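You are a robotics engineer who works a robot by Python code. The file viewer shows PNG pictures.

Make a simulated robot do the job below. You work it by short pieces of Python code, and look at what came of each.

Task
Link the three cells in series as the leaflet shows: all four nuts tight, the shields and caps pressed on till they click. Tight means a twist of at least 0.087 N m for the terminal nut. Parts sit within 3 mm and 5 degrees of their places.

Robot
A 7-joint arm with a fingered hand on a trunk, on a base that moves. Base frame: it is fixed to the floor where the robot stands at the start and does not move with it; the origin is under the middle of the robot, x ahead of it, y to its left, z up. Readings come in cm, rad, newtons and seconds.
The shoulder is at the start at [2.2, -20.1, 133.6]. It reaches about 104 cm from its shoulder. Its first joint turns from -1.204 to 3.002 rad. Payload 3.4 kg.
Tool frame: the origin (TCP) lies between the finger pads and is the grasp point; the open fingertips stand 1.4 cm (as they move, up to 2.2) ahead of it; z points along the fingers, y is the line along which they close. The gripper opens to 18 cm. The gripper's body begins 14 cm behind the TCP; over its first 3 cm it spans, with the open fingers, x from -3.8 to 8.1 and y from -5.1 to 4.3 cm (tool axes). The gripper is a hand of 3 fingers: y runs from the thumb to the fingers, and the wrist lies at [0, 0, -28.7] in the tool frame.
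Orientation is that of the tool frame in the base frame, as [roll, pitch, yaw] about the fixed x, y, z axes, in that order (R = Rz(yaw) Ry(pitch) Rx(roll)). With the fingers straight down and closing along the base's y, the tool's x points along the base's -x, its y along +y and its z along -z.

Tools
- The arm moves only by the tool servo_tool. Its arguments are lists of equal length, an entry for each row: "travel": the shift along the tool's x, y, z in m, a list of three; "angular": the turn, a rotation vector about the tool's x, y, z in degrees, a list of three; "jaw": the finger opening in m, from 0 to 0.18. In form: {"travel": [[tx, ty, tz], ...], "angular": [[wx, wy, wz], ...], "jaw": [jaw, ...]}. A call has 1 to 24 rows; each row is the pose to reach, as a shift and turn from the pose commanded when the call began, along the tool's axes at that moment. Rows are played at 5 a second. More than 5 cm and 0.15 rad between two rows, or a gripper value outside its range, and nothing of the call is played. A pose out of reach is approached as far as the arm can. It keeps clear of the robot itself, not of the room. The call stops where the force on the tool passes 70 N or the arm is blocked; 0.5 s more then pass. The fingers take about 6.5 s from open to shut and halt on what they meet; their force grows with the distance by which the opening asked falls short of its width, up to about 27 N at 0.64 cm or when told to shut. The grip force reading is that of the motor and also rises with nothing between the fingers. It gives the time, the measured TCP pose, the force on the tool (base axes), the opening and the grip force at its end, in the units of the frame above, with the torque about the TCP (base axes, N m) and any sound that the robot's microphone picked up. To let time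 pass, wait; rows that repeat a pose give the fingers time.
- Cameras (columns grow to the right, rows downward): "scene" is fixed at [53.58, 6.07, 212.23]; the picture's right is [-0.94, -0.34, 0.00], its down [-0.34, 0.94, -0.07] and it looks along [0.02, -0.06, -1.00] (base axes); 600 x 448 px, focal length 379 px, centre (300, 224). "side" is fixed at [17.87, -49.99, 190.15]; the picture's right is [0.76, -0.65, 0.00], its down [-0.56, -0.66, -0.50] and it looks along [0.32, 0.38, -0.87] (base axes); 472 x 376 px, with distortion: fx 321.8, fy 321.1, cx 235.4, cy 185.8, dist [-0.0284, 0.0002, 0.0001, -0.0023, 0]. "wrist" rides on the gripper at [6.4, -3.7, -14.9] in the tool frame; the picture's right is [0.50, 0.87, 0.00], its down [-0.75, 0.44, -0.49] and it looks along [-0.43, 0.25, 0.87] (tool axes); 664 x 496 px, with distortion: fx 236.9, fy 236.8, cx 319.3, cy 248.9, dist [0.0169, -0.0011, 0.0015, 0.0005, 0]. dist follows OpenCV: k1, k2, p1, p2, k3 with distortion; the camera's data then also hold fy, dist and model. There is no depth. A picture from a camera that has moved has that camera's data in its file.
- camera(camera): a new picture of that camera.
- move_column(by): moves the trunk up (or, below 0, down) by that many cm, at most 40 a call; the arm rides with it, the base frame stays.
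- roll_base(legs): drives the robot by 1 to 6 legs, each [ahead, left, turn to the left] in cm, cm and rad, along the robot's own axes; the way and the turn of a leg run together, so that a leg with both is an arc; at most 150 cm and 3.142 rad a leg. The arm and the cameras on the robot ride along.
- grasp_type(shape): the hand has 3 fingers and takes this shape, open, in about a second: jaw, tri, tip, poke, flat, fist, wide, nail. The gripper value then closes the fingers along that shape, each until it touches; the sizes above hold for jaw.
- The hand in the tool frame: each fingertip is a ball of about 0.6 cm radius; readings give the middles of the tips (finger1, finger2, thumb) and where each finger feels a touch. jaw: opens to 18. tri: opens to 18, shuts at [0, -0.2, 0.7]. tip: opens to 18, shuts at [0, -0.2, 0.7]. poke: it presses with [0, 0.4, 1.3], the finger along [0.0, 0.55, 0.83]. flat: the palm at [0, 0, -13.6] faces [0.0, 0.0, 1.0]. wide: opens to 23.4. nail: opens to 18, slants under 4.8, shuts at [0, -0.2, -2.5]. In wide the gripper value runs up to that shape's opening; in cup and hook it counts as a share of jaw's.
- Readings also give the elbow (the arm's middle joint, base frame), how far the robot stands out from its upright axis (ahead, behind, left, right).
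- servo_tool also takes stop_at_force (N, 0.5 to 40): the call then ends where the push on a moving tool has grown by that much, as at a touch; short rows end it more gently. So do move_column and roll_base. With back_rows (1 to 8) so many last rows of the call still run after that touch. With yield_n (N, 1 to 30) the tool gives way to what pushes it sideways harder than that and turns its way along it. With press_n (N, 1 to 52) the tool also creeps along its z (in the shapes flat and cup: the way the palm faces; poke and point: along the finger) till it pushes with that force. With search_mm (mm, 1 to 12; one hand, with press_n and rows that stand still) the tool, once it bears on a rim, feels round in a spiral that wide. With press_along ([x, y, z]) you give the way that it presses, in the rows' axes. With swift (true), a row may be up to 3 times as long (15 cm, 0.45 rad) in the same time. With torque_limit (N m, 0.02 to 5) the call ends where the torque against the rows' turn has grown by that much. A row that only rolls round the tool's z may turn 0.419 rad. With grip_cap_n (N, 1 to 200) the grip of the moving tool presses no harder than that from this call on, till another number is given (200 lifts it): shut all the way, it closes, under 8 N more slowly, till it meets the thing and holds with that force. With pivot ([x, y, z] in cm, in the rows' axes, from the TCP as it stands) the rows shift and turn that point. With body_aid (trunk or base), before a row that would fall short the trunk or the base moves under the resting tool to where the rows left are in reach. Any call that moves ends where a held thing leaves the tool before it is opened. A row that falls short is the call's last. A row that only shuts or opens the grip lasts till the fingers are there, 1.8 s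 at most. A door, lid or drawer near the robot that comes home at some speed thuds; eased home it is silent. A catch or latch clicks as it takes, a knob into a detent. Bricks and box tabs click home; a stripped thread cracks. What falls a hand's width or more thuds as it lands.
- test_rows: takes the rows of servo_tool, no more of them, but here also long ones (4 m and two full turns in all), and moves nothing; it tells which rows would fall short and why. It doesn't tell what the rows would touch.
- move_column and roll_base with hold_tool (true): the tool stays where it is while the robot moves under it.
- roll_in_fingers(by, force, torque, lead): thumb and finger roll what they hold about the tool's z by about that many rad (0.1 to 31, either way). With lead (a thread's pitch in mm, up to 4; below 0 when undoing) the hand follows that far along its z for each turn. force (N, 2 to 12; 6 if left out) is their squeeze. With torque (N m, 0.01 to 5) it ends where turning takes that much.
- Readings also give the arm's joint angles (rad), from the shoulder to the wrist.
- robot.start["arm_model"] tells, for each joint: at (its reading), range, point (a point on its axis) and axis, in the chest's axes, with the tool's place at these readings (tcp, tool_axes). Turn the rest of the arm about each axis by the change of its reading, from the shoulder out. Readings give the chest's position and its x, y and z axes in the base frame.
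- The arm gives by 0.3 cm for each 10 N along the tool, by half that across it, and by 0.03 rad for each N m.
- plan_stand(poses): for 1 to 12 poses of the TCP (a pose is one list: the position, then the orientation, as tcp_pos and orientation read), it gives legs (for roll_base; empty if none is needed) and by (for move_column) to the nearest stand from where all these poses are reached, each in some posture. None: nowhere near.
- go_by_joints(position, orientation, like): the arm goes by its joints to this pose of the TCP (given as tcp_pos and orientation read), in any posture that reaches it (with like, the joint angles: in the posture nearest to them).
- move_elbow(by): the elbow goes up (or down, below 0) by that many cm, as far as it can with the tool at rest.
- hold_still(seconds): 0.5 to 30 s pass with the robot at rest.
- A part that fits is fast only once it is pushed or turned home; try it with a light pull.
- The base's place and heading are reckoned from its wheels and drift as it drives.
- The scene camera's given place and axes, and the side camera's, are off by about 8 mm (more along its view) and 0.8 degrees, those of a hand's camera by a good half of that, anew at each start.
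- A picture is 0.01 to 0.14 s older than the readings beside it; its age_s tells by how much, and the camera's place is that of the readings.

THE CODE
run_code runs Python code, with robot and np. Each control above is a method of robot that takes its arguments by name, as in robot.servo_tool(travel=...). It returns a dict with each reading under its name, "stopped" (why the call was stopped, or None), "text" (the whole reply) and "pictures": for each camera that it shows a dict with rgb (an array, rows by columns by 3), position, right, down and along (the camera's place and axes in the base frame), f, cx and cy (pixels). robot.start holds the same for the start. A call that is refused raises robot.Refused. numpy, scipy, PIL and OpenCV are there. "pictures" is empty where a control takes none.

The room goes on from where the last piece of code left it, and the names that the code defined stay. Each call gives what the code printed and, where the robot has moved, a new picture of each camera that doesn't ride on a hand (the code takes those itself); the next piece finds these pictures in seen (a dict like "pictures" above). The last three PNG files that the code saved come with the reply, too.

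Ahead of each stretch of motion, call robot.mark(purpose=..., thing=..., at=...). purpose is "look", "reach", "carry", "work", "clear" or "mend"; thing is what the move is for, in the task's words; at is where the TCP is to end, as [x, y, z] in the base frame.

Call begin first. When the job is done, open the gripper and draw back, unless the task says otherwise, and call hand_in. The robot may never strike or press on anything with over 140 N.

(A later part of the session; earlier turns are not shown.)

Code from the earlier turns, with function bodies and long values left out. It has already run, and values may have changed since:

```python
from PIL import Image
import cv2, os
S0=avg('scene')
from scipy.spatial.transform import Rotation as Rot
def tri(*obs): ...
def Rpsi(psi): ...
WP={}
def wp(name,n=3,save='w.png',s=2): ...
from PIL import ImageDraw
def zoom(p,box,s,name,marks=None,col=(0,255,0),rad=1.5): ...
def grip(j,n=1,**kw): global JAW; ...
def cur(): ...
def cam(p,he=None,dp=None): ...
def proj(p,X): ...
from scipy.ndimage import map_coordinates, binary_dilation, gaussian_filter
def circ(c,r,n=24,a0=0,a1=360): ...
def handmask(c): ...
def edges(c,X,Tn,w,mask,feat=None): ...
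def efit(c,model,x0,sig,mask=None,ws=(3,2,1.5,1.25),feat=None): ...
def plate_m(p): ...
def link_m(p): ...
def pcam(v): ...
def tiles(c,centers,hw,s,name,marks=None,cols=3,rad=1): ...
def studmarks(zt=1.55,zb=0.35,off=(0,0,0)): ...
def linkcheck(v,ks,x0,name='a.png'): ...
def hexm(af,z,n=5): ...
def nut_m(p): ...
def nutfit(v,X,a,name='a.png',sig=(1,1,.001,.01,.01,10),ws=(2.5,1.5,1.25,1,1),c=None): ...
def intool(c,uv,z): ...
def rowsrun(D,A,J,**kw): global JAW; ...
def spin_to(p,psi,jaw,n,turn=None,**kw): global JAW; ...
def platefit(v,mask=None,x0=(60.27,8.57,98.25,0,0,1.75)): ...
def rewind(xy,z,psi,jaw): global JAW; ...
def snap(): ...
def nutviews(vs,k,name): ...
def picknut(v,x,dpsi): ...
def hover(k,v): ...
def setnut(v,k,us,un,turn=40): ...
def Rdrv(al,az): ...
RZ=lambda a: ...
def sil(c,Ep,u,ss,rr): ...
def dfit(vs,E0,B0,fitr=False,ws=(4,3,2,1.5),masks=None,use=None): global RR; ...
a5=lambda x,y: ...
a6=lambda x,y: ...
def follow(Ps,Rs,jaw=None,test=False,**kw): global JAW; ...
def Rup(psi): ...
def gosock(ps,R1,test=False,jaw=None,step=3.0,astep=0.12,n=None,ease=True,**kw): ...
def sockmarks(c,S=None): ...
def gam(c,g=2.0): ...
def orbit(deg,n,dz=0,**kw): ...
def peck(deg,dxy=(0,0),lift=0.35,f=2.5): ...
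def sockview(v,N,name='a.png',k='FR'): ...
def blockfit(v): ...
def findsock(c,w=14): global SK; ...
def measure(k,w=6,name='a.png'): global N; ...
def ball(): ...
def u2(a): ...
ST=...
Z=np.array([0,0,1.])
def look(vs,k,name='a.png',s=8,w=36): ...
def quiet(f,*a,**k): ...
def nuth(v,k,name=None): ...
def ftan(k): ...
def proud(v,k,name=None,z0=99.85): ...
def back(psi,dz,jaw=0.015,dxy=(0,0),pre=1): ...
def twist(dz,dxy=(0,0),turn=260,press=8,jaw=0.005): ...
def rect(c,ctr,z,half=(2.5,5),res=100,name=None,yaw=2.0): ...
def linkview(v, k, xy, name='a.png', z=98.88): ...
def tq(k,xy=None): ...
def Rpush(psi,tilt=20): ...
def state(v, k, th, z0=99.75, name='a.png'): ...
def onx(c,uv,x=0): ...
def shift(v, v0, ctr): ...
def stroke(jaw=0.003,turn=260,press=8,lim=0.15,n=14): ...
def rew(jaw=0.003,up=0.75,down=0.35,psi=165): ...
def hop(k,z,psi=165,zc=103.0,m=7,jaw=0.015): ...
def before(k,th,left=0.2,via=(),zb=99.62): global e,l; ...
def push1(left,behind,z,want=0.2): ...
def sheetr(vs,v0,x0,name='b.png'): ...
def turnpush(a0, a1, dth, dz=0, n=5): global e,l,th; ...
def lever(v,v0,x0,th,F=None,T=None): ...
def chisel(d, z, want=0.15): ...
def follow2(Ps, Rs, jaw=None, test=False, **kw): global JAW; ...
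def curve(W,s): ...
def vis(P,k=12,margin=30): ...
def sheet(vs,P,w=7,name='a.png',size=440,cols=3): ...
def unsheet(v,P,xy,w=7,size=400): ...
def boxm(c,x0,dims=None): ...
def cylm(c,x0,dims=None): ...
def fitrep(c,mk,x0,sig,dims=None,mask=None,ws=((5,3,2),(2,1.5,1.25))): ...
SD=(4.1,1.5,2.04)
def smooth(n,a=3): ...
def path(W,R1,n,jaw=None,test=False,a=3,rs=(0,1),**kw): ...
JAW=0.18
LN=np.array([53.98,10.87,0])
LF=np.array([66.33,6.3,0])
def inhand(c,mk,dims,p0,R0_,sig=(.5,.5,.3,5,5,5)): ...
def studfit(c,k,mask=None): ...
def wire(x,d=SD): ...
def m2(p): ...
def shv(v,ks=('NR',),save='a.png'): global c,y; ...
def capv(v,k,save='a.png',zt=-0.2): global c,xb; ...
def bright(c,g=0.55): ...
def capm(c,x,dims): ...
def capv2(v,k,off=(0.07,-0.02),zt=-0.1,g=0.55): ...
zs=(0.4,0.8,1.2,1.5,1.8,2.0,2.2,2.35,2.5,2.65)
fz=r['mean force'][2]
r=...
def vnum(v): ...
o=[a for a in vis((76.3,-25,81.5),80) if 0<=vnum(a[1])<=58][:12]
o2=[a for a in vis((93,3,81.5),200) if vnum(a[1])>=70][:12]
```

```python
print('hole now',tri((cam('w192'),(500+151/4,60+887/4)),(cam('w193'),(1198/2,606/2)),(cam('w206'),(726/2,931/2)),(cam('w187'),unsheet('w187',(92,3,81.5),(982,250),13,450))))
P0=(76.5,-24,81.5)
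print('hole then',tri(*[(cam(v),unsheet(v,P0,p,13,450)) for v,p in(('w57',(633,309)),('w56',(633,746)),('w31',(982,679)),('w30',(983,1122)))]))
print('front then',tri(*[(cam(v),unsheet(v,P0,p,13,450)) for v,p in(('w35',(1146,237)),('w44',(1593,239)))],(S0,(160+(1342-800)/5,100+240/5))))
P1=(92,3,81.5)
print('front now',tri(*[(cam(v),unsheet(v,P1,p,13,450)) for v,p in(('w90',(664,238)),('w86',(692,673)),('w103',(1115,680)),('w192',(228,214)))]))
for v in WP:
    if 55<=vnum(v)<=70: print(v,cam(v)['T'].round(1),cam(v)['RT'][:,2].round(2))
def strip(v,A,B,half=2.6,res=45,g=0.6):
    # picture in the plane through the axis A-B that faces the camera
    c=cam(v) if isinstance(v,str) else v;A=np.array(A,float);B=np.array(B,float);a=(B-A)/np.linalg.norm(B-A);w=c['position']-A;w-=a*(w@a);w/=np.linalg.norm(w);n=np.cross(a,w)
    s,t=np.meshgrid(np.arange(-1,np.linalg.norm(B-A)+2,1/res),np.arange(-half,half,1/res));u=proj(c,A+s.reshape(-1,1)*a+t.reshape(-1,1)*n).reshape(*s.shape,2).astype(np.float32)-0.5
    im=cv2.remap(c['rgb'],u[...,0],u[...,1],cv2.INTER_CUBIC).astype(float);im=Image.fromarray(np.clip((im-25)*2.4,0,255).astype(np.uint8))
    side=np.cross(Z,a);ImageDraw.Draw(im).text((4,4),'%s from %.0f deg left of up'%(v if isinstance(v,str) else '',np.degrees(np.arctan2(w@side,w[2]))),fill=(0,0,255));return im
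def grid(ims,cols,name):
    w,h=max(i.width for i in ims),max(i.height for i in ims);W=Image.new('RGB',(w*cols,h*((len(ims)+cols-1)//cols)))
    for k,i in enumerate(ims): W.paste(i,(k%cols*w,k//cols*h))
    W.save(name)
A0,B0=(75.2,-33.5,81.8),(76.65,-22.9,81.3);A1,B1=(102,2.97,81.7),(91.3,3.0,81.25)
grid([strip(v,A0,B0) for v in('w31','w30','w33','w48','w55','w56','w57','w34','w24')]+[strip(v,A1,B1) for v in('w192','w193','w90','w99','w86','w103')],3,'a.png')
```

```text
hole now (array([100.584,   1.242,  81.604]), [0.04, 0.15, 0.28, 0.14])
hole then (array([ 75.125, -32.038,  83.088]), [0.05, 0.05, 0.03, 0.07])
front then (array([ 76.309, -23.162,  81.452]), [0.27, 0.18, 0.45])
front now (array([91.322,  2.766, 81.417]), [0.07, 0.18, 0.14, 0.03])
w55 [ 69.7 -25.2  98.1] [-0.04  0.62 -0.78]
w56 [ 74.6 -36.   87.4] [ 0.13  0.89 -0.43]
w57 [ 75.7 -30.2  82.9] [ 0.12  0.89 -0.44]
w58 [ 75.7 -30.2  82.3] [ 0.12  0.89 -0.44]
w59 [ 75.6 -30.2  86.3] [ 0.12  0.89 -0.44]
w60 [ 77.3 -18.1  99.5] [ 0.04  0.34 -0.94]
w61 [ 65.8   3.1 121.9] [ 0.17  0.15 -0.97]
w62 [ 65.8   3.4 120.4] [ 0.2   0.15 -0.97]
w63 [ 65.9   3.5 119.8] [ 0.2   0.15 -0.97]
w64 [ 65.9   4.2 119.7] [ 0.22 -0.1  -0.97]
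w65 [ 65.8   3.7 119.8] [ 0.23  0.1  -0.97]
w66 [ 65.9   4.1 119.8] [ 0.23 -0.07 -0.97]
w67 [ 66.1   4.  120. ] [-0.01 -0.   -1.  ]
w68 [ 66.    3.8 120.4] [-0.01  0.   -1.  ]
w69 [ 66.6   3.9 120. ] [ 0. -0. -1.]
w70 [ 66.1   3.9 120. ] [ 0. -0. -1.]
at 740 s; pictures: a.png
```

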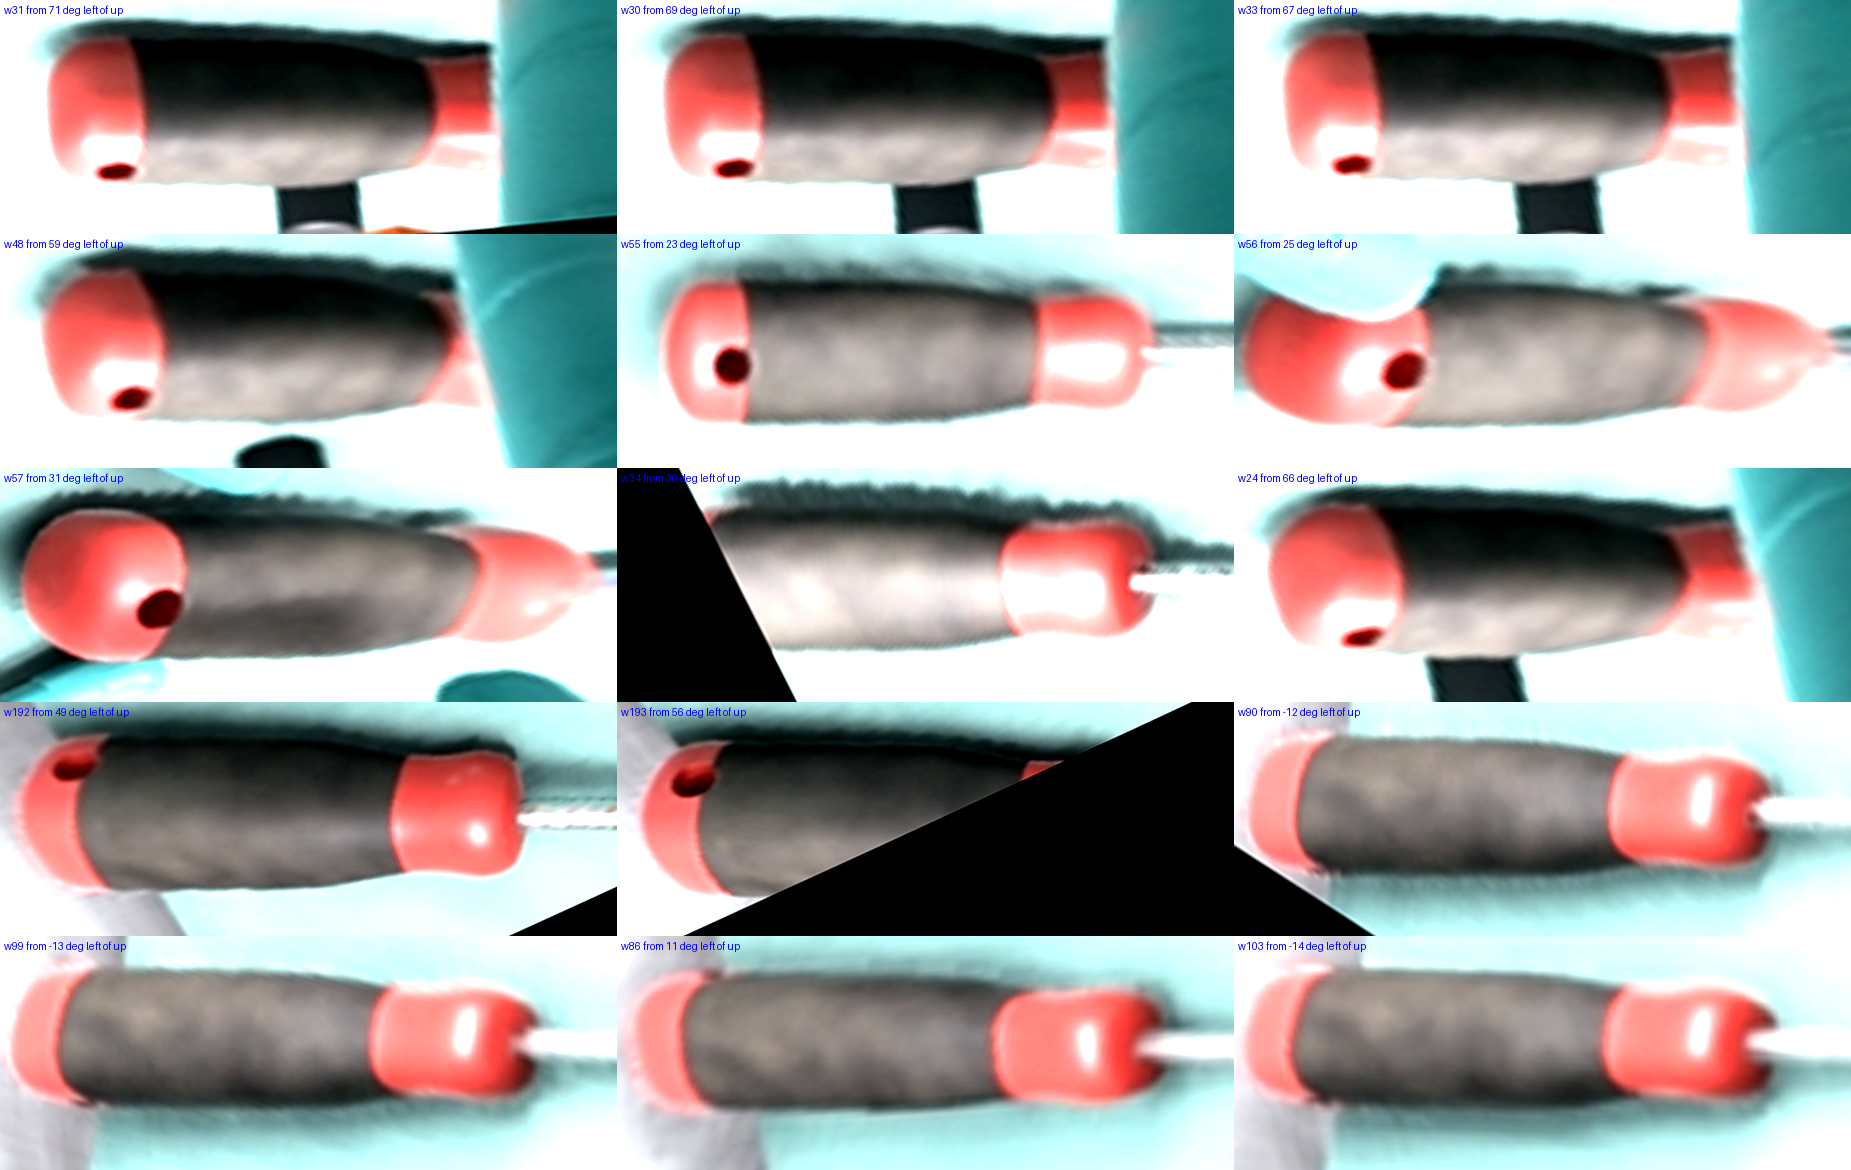

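```python
from scipy.ndimage import gaussian_filter
def hsurf(A,B,s,ph,n=2.7):
    A=np.array(A,float);B=np.array(B,float);a=(B-A)/np.linalg.norm(B-A);sd=np.cross(Z,a);sd/=np.linalg.norm(sd);up=np.cross(a,sd)
    r=np.interp(s,[0,0.3,0.8,1.5,5.5,7,8.5,9.3,10.2,10.8],[.6,1.15,1.4,1.48,1.5,1.4,1.15,1.1,1.2,.9])/(np.abs(np.cos(ph))**n+np.abs(np.sin(ph))**n)**(1/n)
    N=np.cos(ph)[...,None]*up+np.sin(ph)[...,None]*sd
    return B+(s-10.8)[...,None]*a+r[...,None]*N,N
def axfit(v,A,B):
    # small sideways shift of the axis so that the grip's outline fits
    c=cam(v);A=np.array(A,float);B=np.array(B,float);a=(B-A)/np.linalg.norm(B-A);w=c['position']-A;w-=a*(w@a);w/=np.linalg.norm(w);n=np.cross(a,w);off=[]
    for s in np.linspace(3,7.5,10):
        t=np.arange(-2.6,2.6,0.02);u=proj(c,A+s*a+t[:,None]*n);px=np.stack([map_coordinates(c['rgb'][...,k].astype(float),[u[:,1]-.5,u[:,0]-.5],order=1) for k in range(3)],1)
        m=(px[:,1]-px[:,0])/(px.sum(1)+1)<0.065
        if 120<m.sum()<185: off.append(t[m].mean())
    d=np.median(off) if off else 0;return A+d*n,B+d*n,d
SS,PH=np.meshgrid(np.arange(0.5,10,0.025),np.radians(np.arange(-135,135,1.0)))
def unwrap(v,A,B):
    c=cam(v);A,B,d=axfit(v,A,B);X,N=hsurf(A,B,SS,PH);w=c['position']-X;w/=np.linalg.norm(w,axis=2)[...,None];cs=(w*N).sum(2)
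    u=proj(c,X.reshape(-1,3)).reshape(*SS.shape,2).astype(np.float32)-0.5;im=cv2.remap(c['rgb'],u[...,0],u[...,1],cv2.INTER_CUBIC).astype(float)
    ok=(cs>0.3)&(SS>2.2)&(SS<8.2)&(np.abs(im[...,1]-im[...,0])/(im.sum(2)+1)<0.09)&(im.sum(2)>30);L=np.log(im.mean(2)+5)
    g=lambda x,s:gaussian_filter(x*ok,s)/(gaussian_filter(ok*1.,s)+1e-6)
    L1=L-g(L,(2,60));H=(g(L1,(2,3))-g(L1,(40,40)))*ok;return H,ok*np.clip(cs-0.3,0,1)
U0={v:unwrap(v,(75.0,-33.6,81.65),(76.4,-23.0,81.35)) for v in('w31','w33','w48','w55','w56','w34','w24','w35')}
U1={v:unwrap(v,(102,2.72,81.65),(91.32,2.8,81.35)) for v in('w192','w193','w90','w99','w86','w103')}
def tile(H,t): 
    im=Image.fromarray(np.clip(128+H*1800,0,255).astype(np.uint8)).convert('RGB');ImageDraw.Draw(im).text((3,3),t,fill=(255,255,0));return im
def mean(U): 
    w=sum(u[1] for u in U.values());return sum(u[0]*u[1] for u in U.values())/(w+1e-6),w
H0,w0=mean(U0);H1,w1=mean(U1)
grid([tile(u[0],v) for v,u in U0.items()]+[tile(u[0],v) for v,u in U1.items()]+[tile(H0,'then'),tile(H1,'now')],4,'a.png')
def corr(H0,w0,H1,w1):
    out=[]
    for sh in range(-180,180,5):
        best=(-1,0,0)
        for ds in range(-16,17,4):
            P=lambda x:np.vstack([x,np.zeros((90,x.shape[1]))])
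            a=np.roll(P(H0),(sh,ds),(0,1));m=(np.roll(P(w0),(sh,ds),(0,1))>0.1)&(P(w1)>0.1)
            if m.sum()>6000: best=max(best,(round(np.corrcoef(a[m],P(H1)[m])[0,1],2),ds,m.sum()))
        out.append((best[0],sh,best[1],int(best[2])))
    return sorted(out)[::-1][:8],[o for o in out if abs(o[1])==90]
print(corr(H0,w0,H1,w1))
```

```text
([(np.float64(0.61), 75, 4, 19794), (np.float64(0.6), 80, 4, 18614), (np.float64(0.58), 85, 4, 17434), (np.float64(0.57), 70, 8, 20623), (np.float64(0.53), 90, 4, 16254), (np.float64(0.5), 65, 8, 21783), (np.float64(0.47), 95, 0, 15312), (np.float64(0.42), 60, 8, 22943)], [(np.float64(0.09), -90, 12, 27473), (np.float64(0.53), 90, 4, 16254)])
at 740 s; pictures: a.png
```

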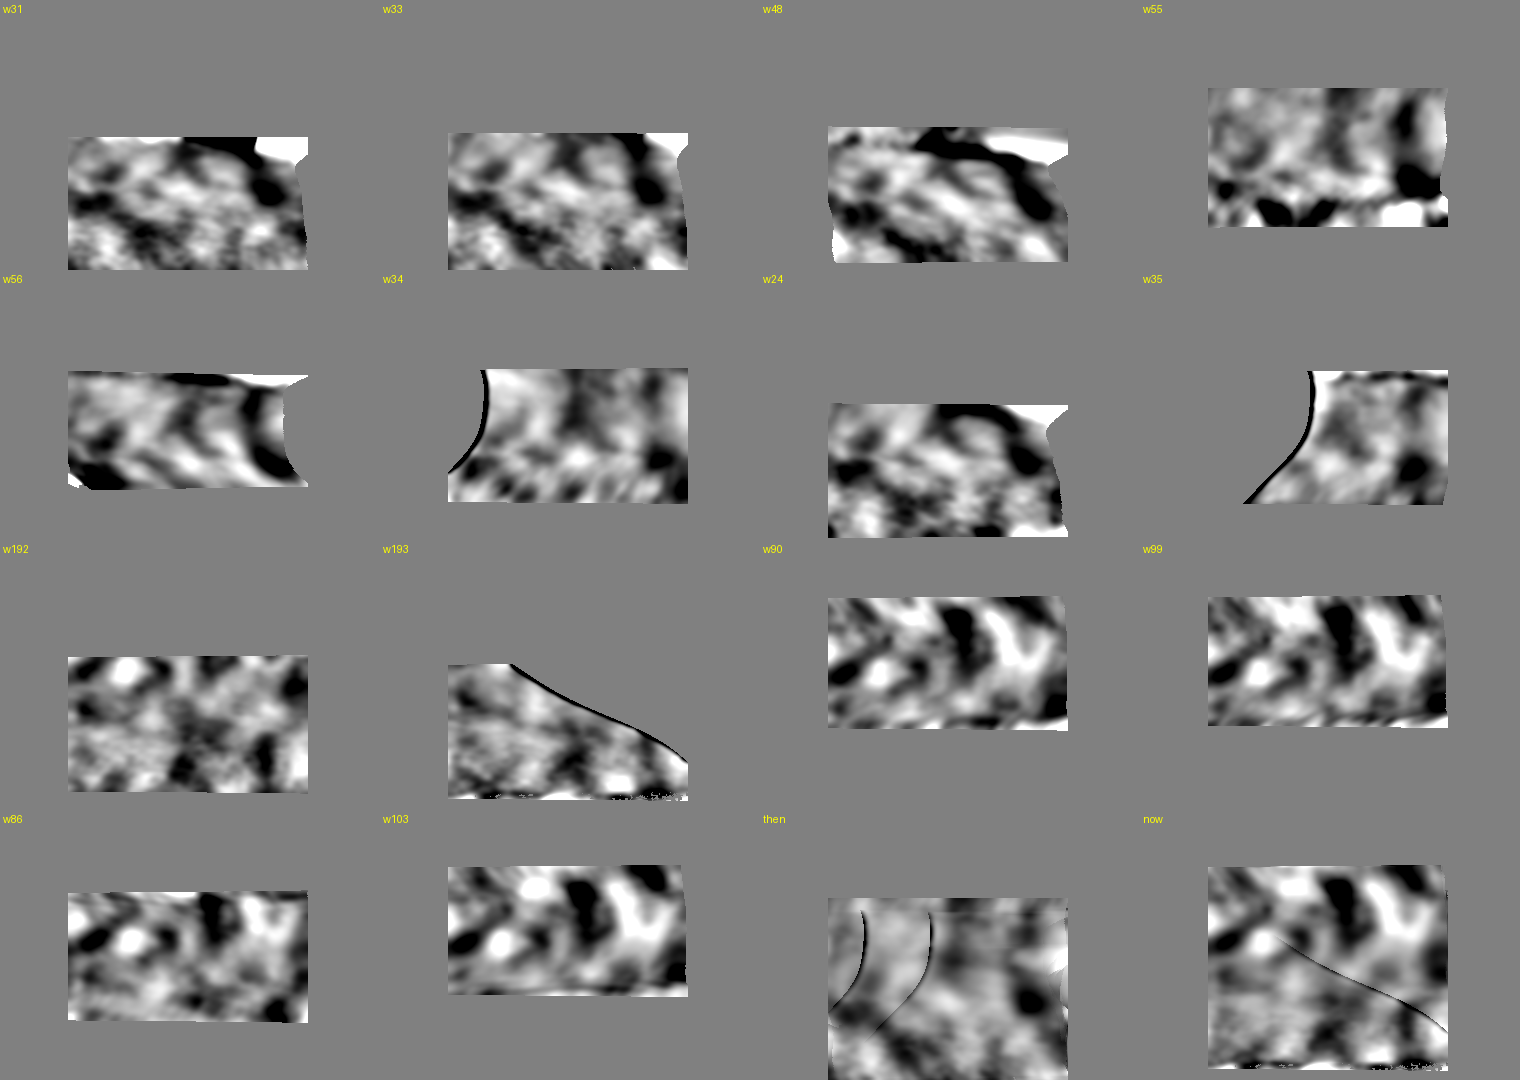

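```python
t,R=cur()
for gx,lean,tilt in((94.2,8,0),(94.0,10,0),(94.0,10,5),(93.8,12,5),(93.8,12,8)):
    Rg=Rot.from_euler('x',tilt,degrees=True).as_matrix()@Rot.from_euler('y',-lean,degrees=True).as_matrix()@Rpsi(0);G=np.array([gx,2.8,81.42])-Rg@[0,-0.62,0.7]
    print(gx,lean,tilt,Rg[:,2].round(2),G.round(1));print(path([t+3*Z,(62,2,105.5),(78,2,102),(89,2.8,91),G],Rg,22,0.05,test=True))
```

```text
94.2 8 0 [ 0.14  0.   -0.99] [94.1  3.4 82.1]
would fall short: row 21, 22 (row 21: joint 2 at its end (1 is at the shoulder); short by 1.7 cm and 0.0 rad; the last pose is in reach with the trunk moved by -5.0 cm; with body_aid the robot looks for a place from which the rows are in reach)
fingertips at the last pose, as now bent (base frame): [[93.0, 4.1, 81.4], [95.5, 4.2, 81.7], [94.2, 2.1, 81.6]]
94.0 10 0 [ 0.17  0.   -0.98] [93.9  3.4 82.1]
would fall short: row 22 (row 22: joint 2 at its end (1 is at the shoulder); short by 1.0 cm and 0.0 rad; the last pose is in reach with the trunk moved by -5.0 cm; with body_aid the robot looks for a place from which the rows are in reach)
fingertips at the last pose, as now bent (base frame): [[92.8, 4.1, 81.4], [95.3, 4.2, 81.7], [94.0, 2.1, 81.6]]
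94.0 10 5 [ 0.17  0.09 -0.98] [93.9  3.4 82.2]
every row is in reach
fingertips at the last pose, as now bent (base frame): [[92.8, 4.1, 81.5], [95.3, 4.2, 81.9], [94.0, 2.1, 81.6]]
93.8 12 5 [ 0.21  0.09 -0.97] [93.7  3.4 82.2]
every row is in reach
fingertips at the last pose, as now bent (base frame): [[92.6, 4.1, 81.5], [95.1, 4.2, 81.9], [93.8, 2.1, 81.6]]
93.8 12 8 [ 0.21  0.14 -0.97] [93.7  3.3 82.2]
every row is in reach
fingertips at the last pose, as now bent (base frame): [[92.6, 4.1, 81.6], [95.1, 4.2, 82.0], [93.8, 2.1, 81.5]]
at 740 s; pictures: scene, side
```

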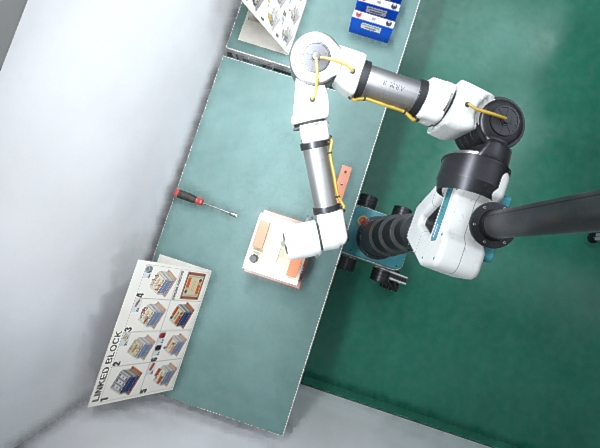

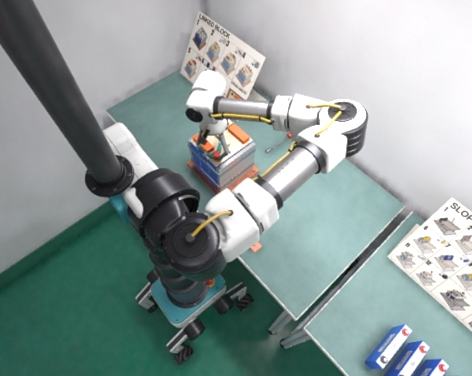

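```python
robot.mark(purpose="clear",thing="red cap",at=[55,3,105.5])
r=rowsrun([-0.12*Z]*3,[0]*3,0.034)
if r['gripper_width']>3: rowsrun([(0,0,0.8),(0,0,2.4),(0.3,-0.1,4.0),(1.0,-0.3,5.0)],[0]*4,[0.034,0.034,0.05,0.05])
wp('w212',6);c=cam('w212');hm=handmask(c)
xp,mp=quiet(efit,c,plate_m,(60.22,8.55,98.25,0,0,1.9),[1,1,.1,.1,.1,.3],mask=hm,ws=(2.5,1.5,1.25));print('plate',xp.round(2))
ms=[mp]
for k in('NR','FL'):
    x,m=fitrep(c,cylm,[*ST[k][:2],100.75,0,0,0],[1,1,.1,5,5,.001],(1.1,2.08),hm,ws=((2,1.5),(1.25,1)));print(k,(x[:2]-ST[k][:2]).round(2),x[2:5].round(2),len(m));ms.append(m)
for L in(LN,LF):
    x,m=fitrep(c,boxm,[*L[:2],100.37,0,0,92],[1,1,.1,3,3,5],SD,hm,ws=((2,1.5),(1.25,1)));print((x[:2]-L[:2]).round(2),x[2:].round(2),len(m));ms.append(m)
zoom(c,(200,140,440,380),5,'a.png',np.vstack(ms),rad=1)
```

```text
time: 741.1 | tcp_pos: [54.09, 3.16, 100.45] | orientation: [-3.093, -0.002, -3.108] | ft_force: [-0.1, 0.5, 0.1] | mean force: [0.24, -0.02, 0.18] | torque: [-0.01, 0.02, 0.01] | gripper_width: 3.41 | grasp_force: 0.1 | fingertips: [[1.88, 1.11, 0.73], [-1.98, 1.19, 0.65], [0.03, -2.23, 0.72]] | joint angles: [1.688, 0.066, -1.791, 2.192, 1.564, -1.375, 0.511] | joints allow a turn about the tool's z of: [2.443, -3.491]
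time: 742.3 | tcp_pos: [55.12, 2.87, 105.44] | orientation: [-3.093, -0.004, -3.108] | ft_force: [0.9, 0.1, 0.1] | torque: [0.01, 0.03, 0.02] | gripper_width: 4.99 | grasp_force: 0.0 | fingertips: [[2.69, 1.6, 0.66], [-2.77, 1.61, 0.68], [0.0, -3.03, 0.68]] | joint angles: [1.752, 0.098, -1.689, 2.189, 1.681, -1.429, 0.466] | joints allow a turn about the tool's z of: [3.316, -3.316]
plate [60.17  8.53 98.36 -0.01  0.    2.03]
NR [-0.02 -0.01] [100.98  -6.5    1.74] 38
FL [0.2  0.14] [100.5    3.28  -2.93] 45
[ 0.   -0.05] [100.36  -0.78   0.22  91.44] 22
[-0.25 -0.17] [100.67  -0.45  -2.88  94.99] 45
at 742 s; pictures: scene, side, w.png, a.png
```

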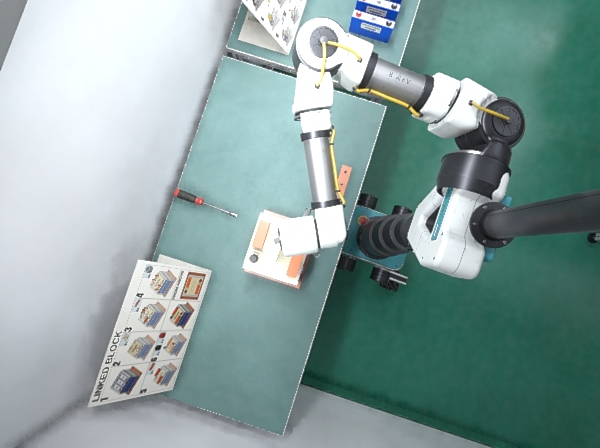

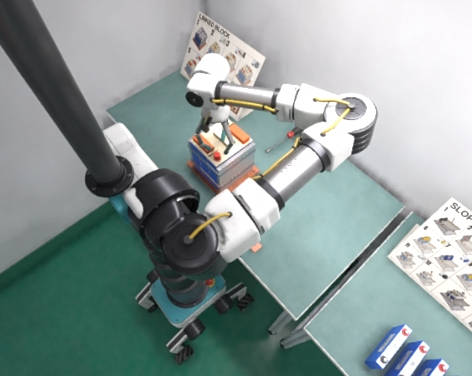

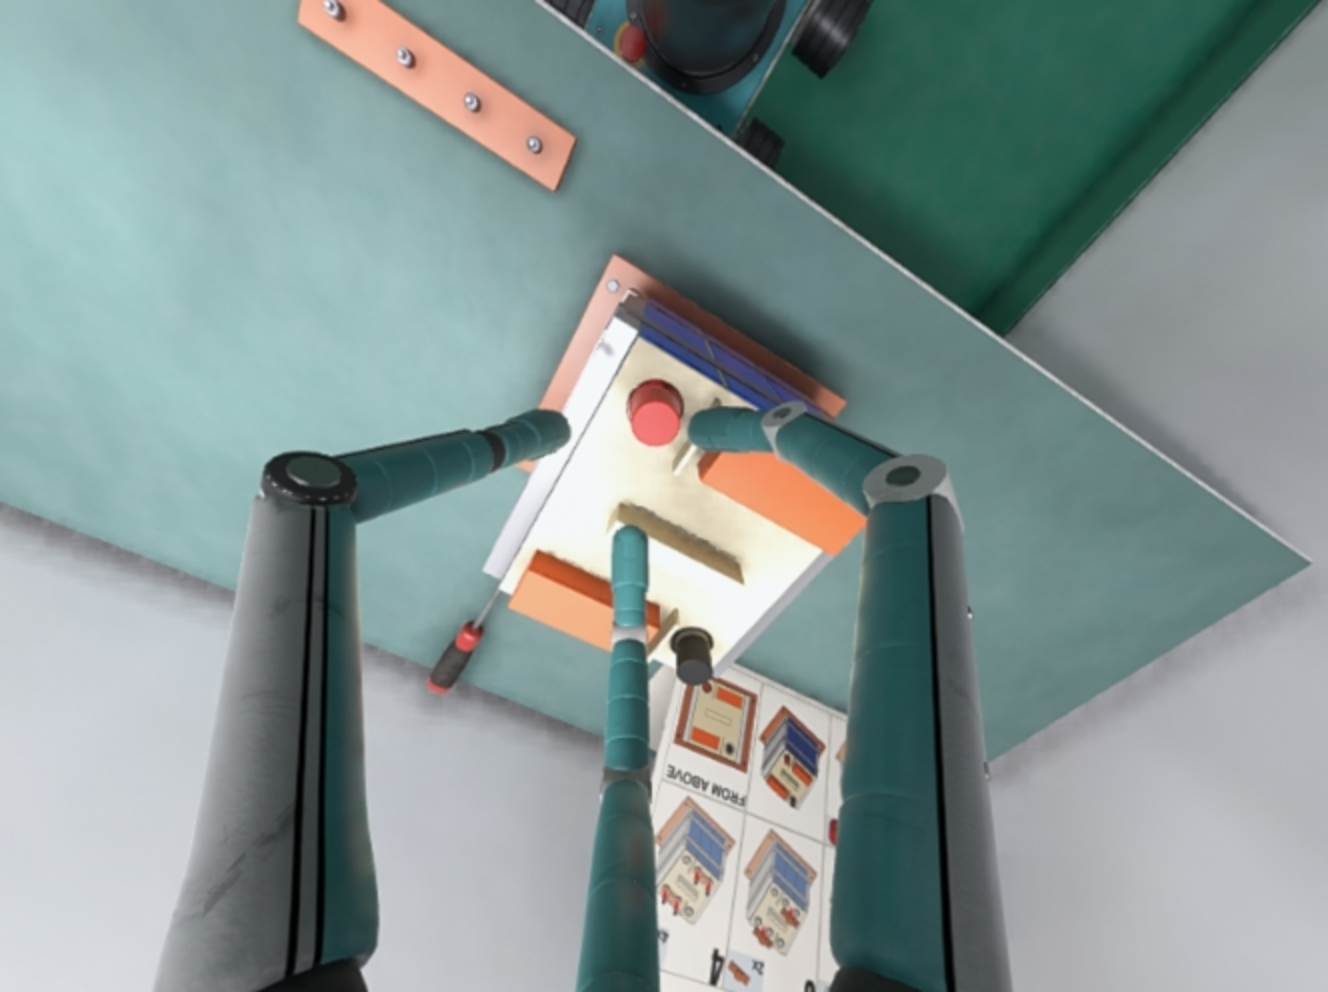

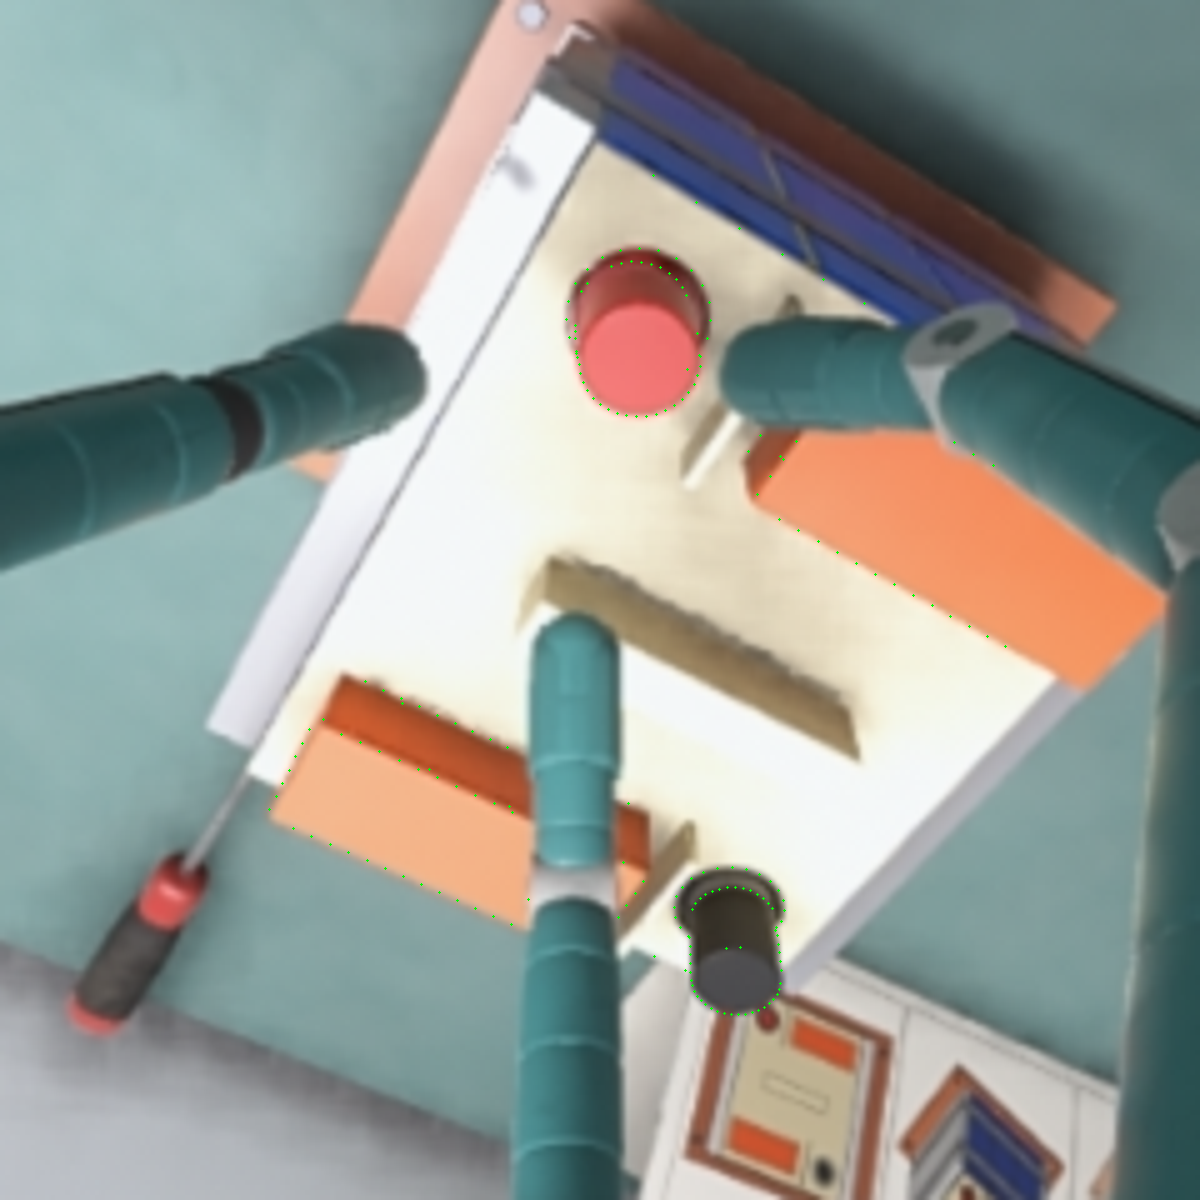

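```python
def nominal(c,d=(0,0)):
    P=[wire(np.r_[L[:2]+d,100.37,0,0,92]) for L in(LN,LF)]
    for k in('NR','FL'): P+=[circ((*(ST[k][:2]+d),z),1.1,28)[:,:3] for z in(100.7,98.65)]
    return proj(c,np.vstack(P))
c=cam('w212');u=proj(c,ST['NR']*[1,1,0]+99.5*Z)[0];ims=[zoom(c,(u[0]-25,u[1]-25,u[0]+25,u[1]+25),12,None,nominal(c,(-0.03,-0.02)),rad=1)]
u=proj(c,ST['FL']*[1,1,0]+99.5*Z)[0];ims.append(zoom(bright(c),(u[0]-25,u[1]-25,u[0]+25,u[1]+25),12,None,nominal(c,(-0.03,-0.02)),rad=1))
u=proj(c,LF+99.5*Z)[0];ims.append(zoom(c,(u[0]-50,u[1]-50,u[0]+50,u[1]+50),6,None,nominal(c,(-0.03,-0.02)),rad=1))
c=cam('w200');u=proj(c,LN+99.5*Z)[0];ims.append(zoom(c,(u[0]-86,u[1]-86,u[0]+86,u[1]+86),3.49,None,nominal(c,(-0.06,-0.04)),rad=1))
u=proj(c,LF+99.5*Z)[0];ims.append(zoom(c,(u[0]-60,u[1]-60,u[0]+60,u[1]+60),5,None,nominal(c,(-0.06,-0.04)),rad=1))
c=cam('w211');u=proj(c,LF+99.5*Z)[0];ims.append(zoom(c,(u[0]-50,u[1]-50,u[0]+80,u[1]+80),4.6,None,nominal(c,(-0.02,-0.02)),rad=1))
grid(ims,3,'a.png')
```

```text
at 742 s; pictures: a.png
```

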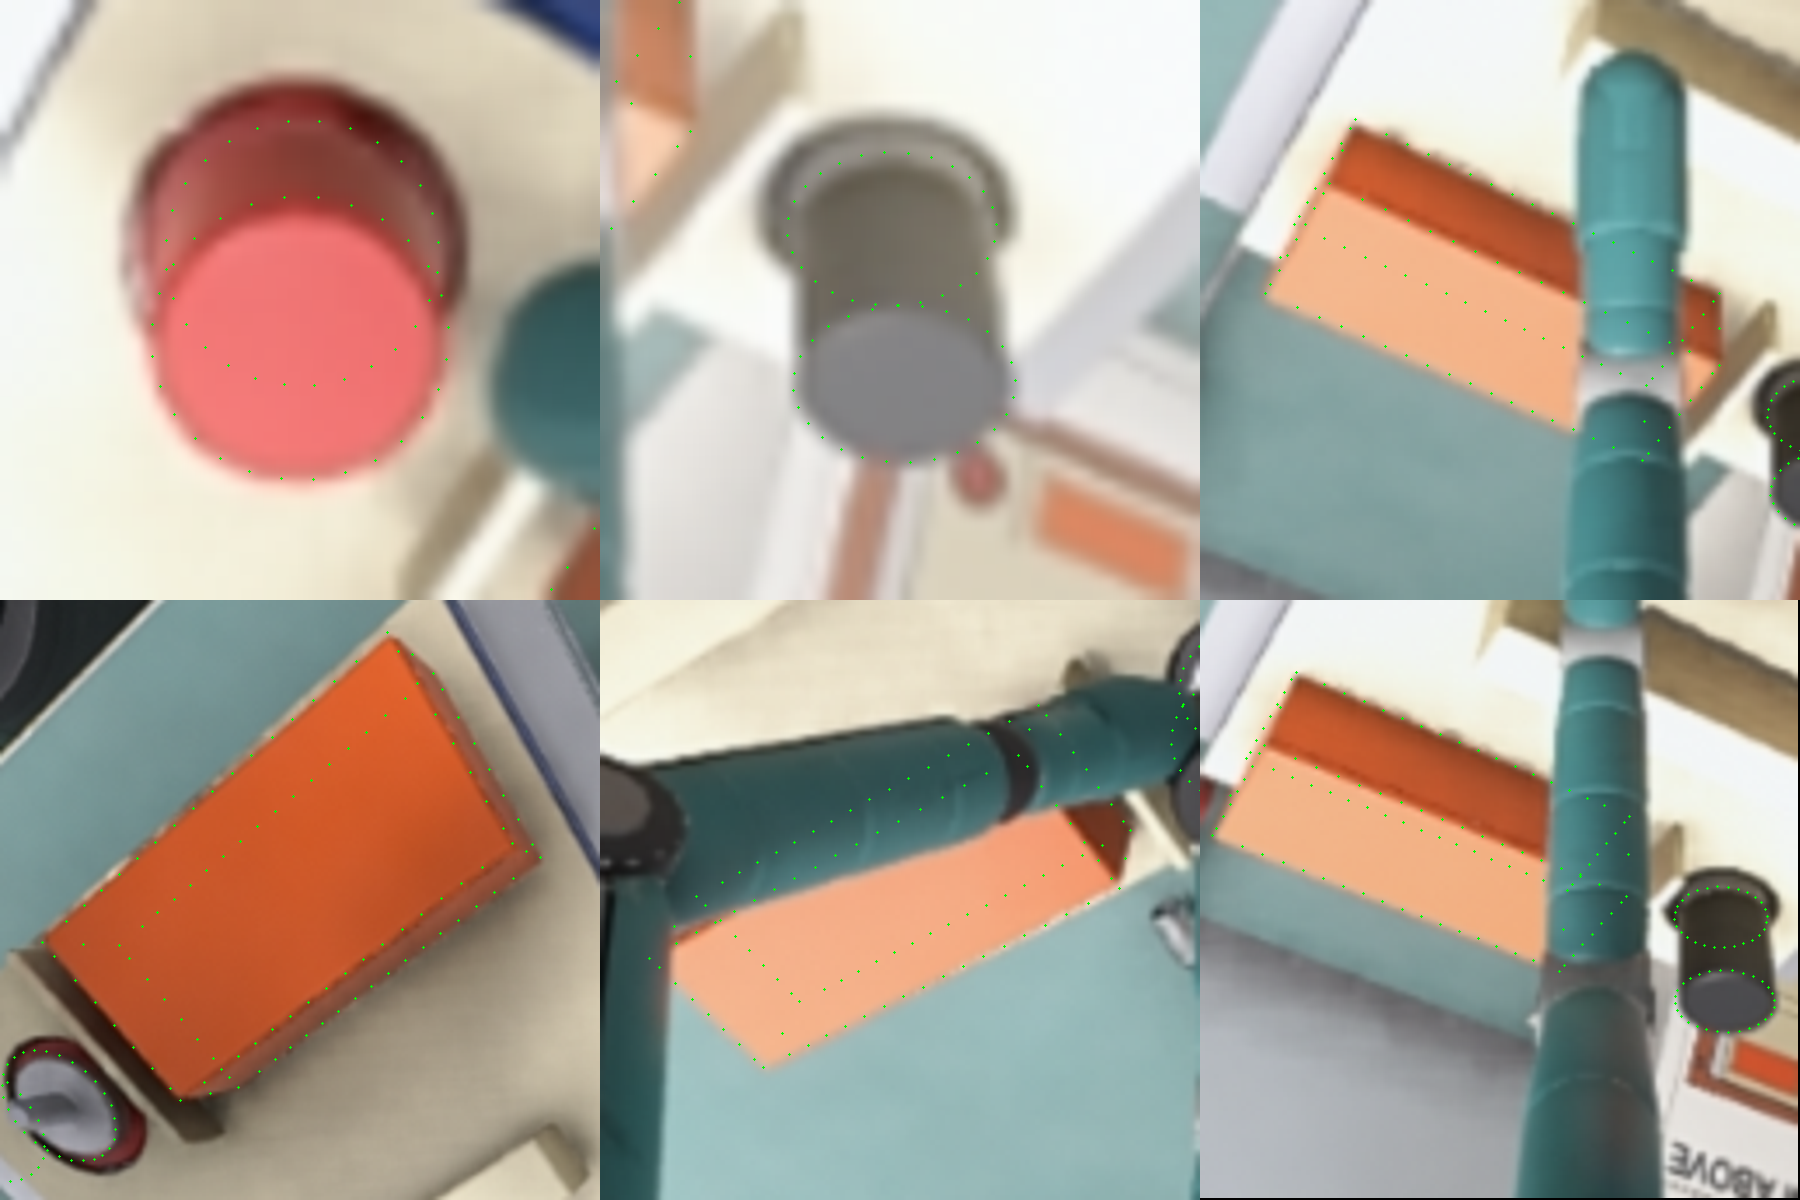

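```python
RD=Rot.from_euler('x',6,degrees=True).as_matrix()@Rot.from_euler('y',-11,degrees=True).as_matrix()@Rpsi(0);GD=np.array([93.9,2.8,81.32])-RD@[0,-0.62,0.7]
robot.mark(purpose="mend",thing="nut driver",at=GD.round(1).tolist())
W=[(63,2,106),(77,2,103),(88.5,2.6,93),GD-4.6*RD[:,2]]
tx=path(W,RD,15,0.054,test=True);print(tx)
if tx.startswith('every'): path(W,RD,15,0.054)
wp('w213',6,save=None);c=cam('w213')
zoom(c,(120,0,520,400),3,'w.png',proj(c,np.array([(78.92,3.04,80.8),(91.32,2.8,81.35),(93.9,2.8,81.45),(102,2.72,81.65)])),rad=3)
```

```text
every row is in reach
fingertips at the last pose, as now bent (base frame): [[90.4, 4.7, 85.5], [95.7, 4.6, 86.5], [93.1, 0.0, 85.5]]
time: 745.8 | tcp_pos: [92.85, 3.13, 86.45] | orientation: [3.04, 0.187, 3.128] | ft_force: [0.3, -0.1, 0.5] | torque: [-0.02, 0.02, 0.02] | gripper_width: 5.37 | grasp_force: 0.0 | fingertips: [[2.91, 1.75, 0.74], [-2.92, 1.66, 0.74], [-0.02, -3.31, 0.67]] | joint angles: [1.361, -0.073, -1.838, 0.953, 1.403, -1.066, -0.45] | joints allow a turn about the tool's z of: [3.491, -2.443]
at 746 s; pictures: scene, side, w.png
```

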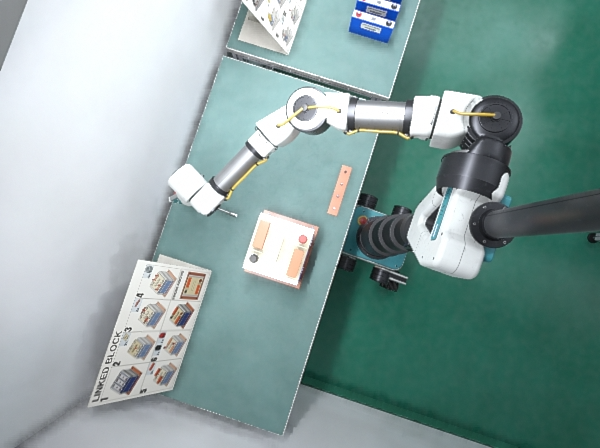

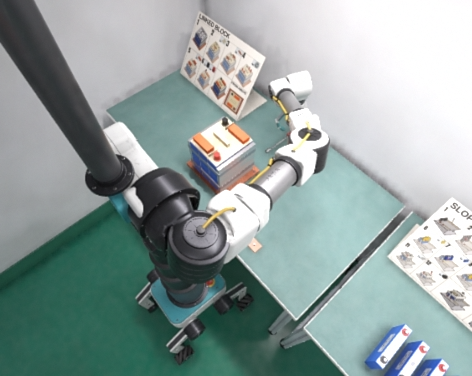

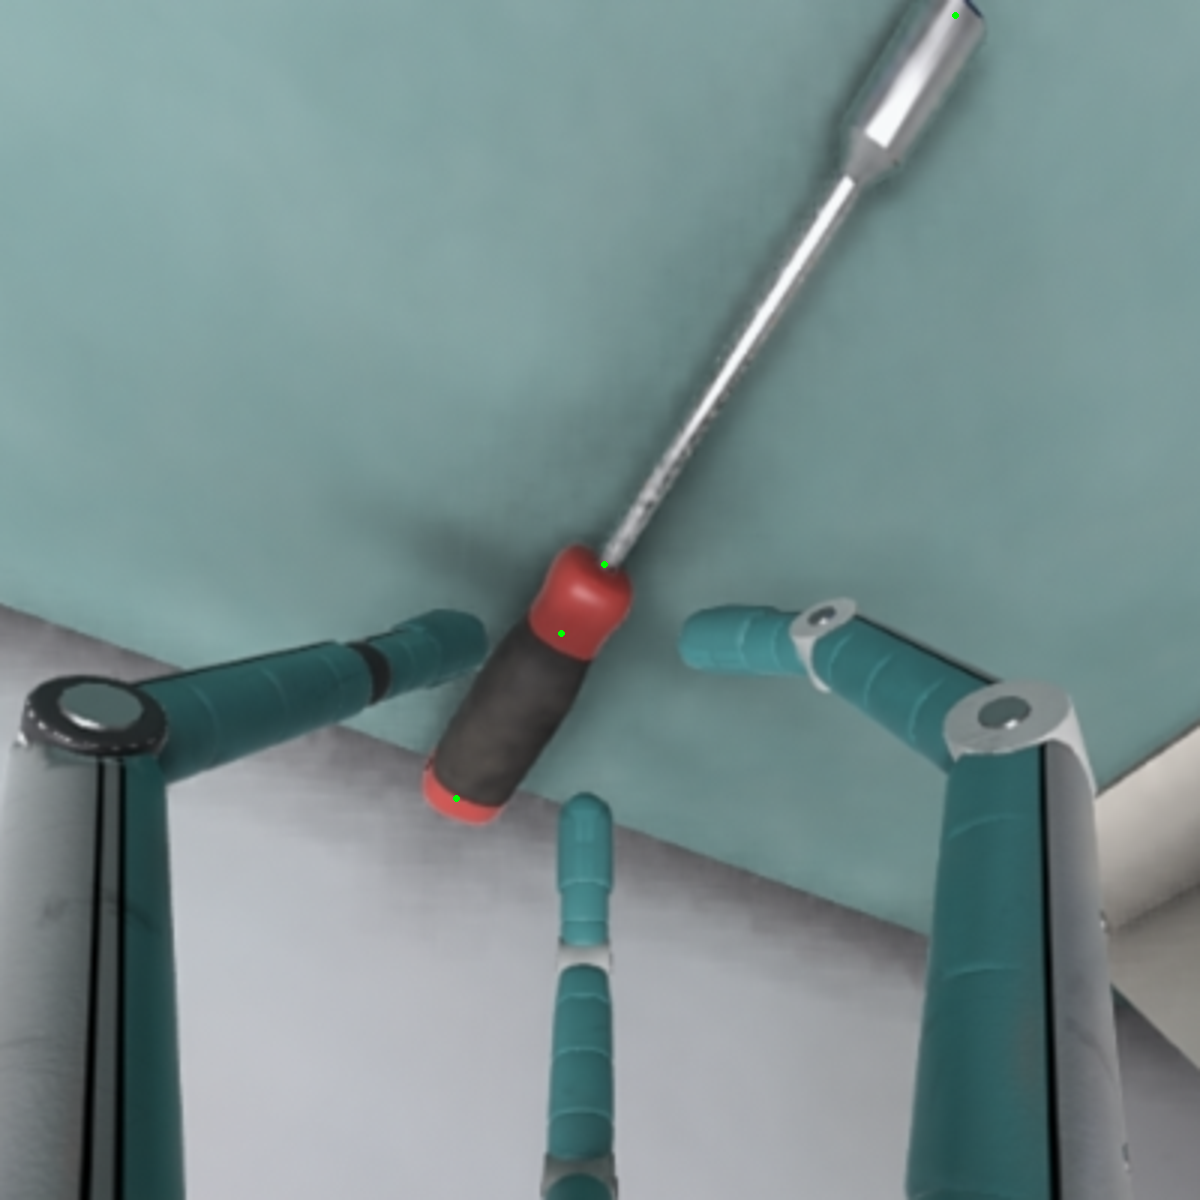

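```python
GD=np.array([93.95,3.58,82.08])
tx=path([GD],RD,5,0.054,test=True,a=2);print(tx)
if tx.startswith('every'):
    r=path([GD],RD,5,0.054,a=2,stop_at_force=5)
    if not r['stopped']: grip(0.02,2,grip_cap_n=12)
wp('w214',6,save=None);c=cam('w214')
zoom(c,(120,0,520,400),3,'w.png',proj(c,np.array([(78.92,3.04,80.8),(91.32,2.8,81.35),(93.9,2.8,81.45),(102,2.72,81.65)])),rad=3)
```

```text
every row is in reach
fingertips at the last pose, as now bent (base frame): [[91.4, 5.3, 81.1], [97.1, 5.2, 82.3], [94.2, 0.3, 81.2]]
time: 748.8 | tcp_pos: [94.17, 3.64, 82.13] | orientation: [3.034, 0.194, 3.118] | ft_force: [-0.8, -0.4, 0.4] | torque: [-0.02, 0.01, 0.02] | gripper_width: 5.37 | grasp_force: 0.1 | fingertips: [[2.91, 1.75, 0.74], [-2.92, 1.66, 0.74], [-0.02, -3.31, 0.67]] | joint angles: [1.267, -0.187, -1.829, 0.688, 1.41, -1.014, -0.581] | joints allow a turn about the tool's z of: [3.665, -2.269]
time: 750.1 | tcp_pos: [94.17, 3.66, 82.1] | orientation: [3.033, 0.194, 3.117] | ft_force: [0.5, -0.2, 0.6] | mean force: [0.15, -0.09, 0.13] | torque: [0.03, -0.01, -0.01] | gripper_width: 2.75 | grasp_force: 11.7 | fingertips: [[0.42, 0.76, 0.35], [-0.57, 0.83, 0.41], [0.03, -2.27, 0.7]] | touch: [[0.54, 0.37, 0.38], [-0.54, 0.53, 0.55], [-0.14, -1.96, 0.67]] | joint angles: [1.267, -0.187, -1.829, 0.688, 1.408, -1.012, -0.581] | joints allow a turn about the tool's z of: [3.665, -2.269]
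at 750 s; pictures: scene, side, w.png
```

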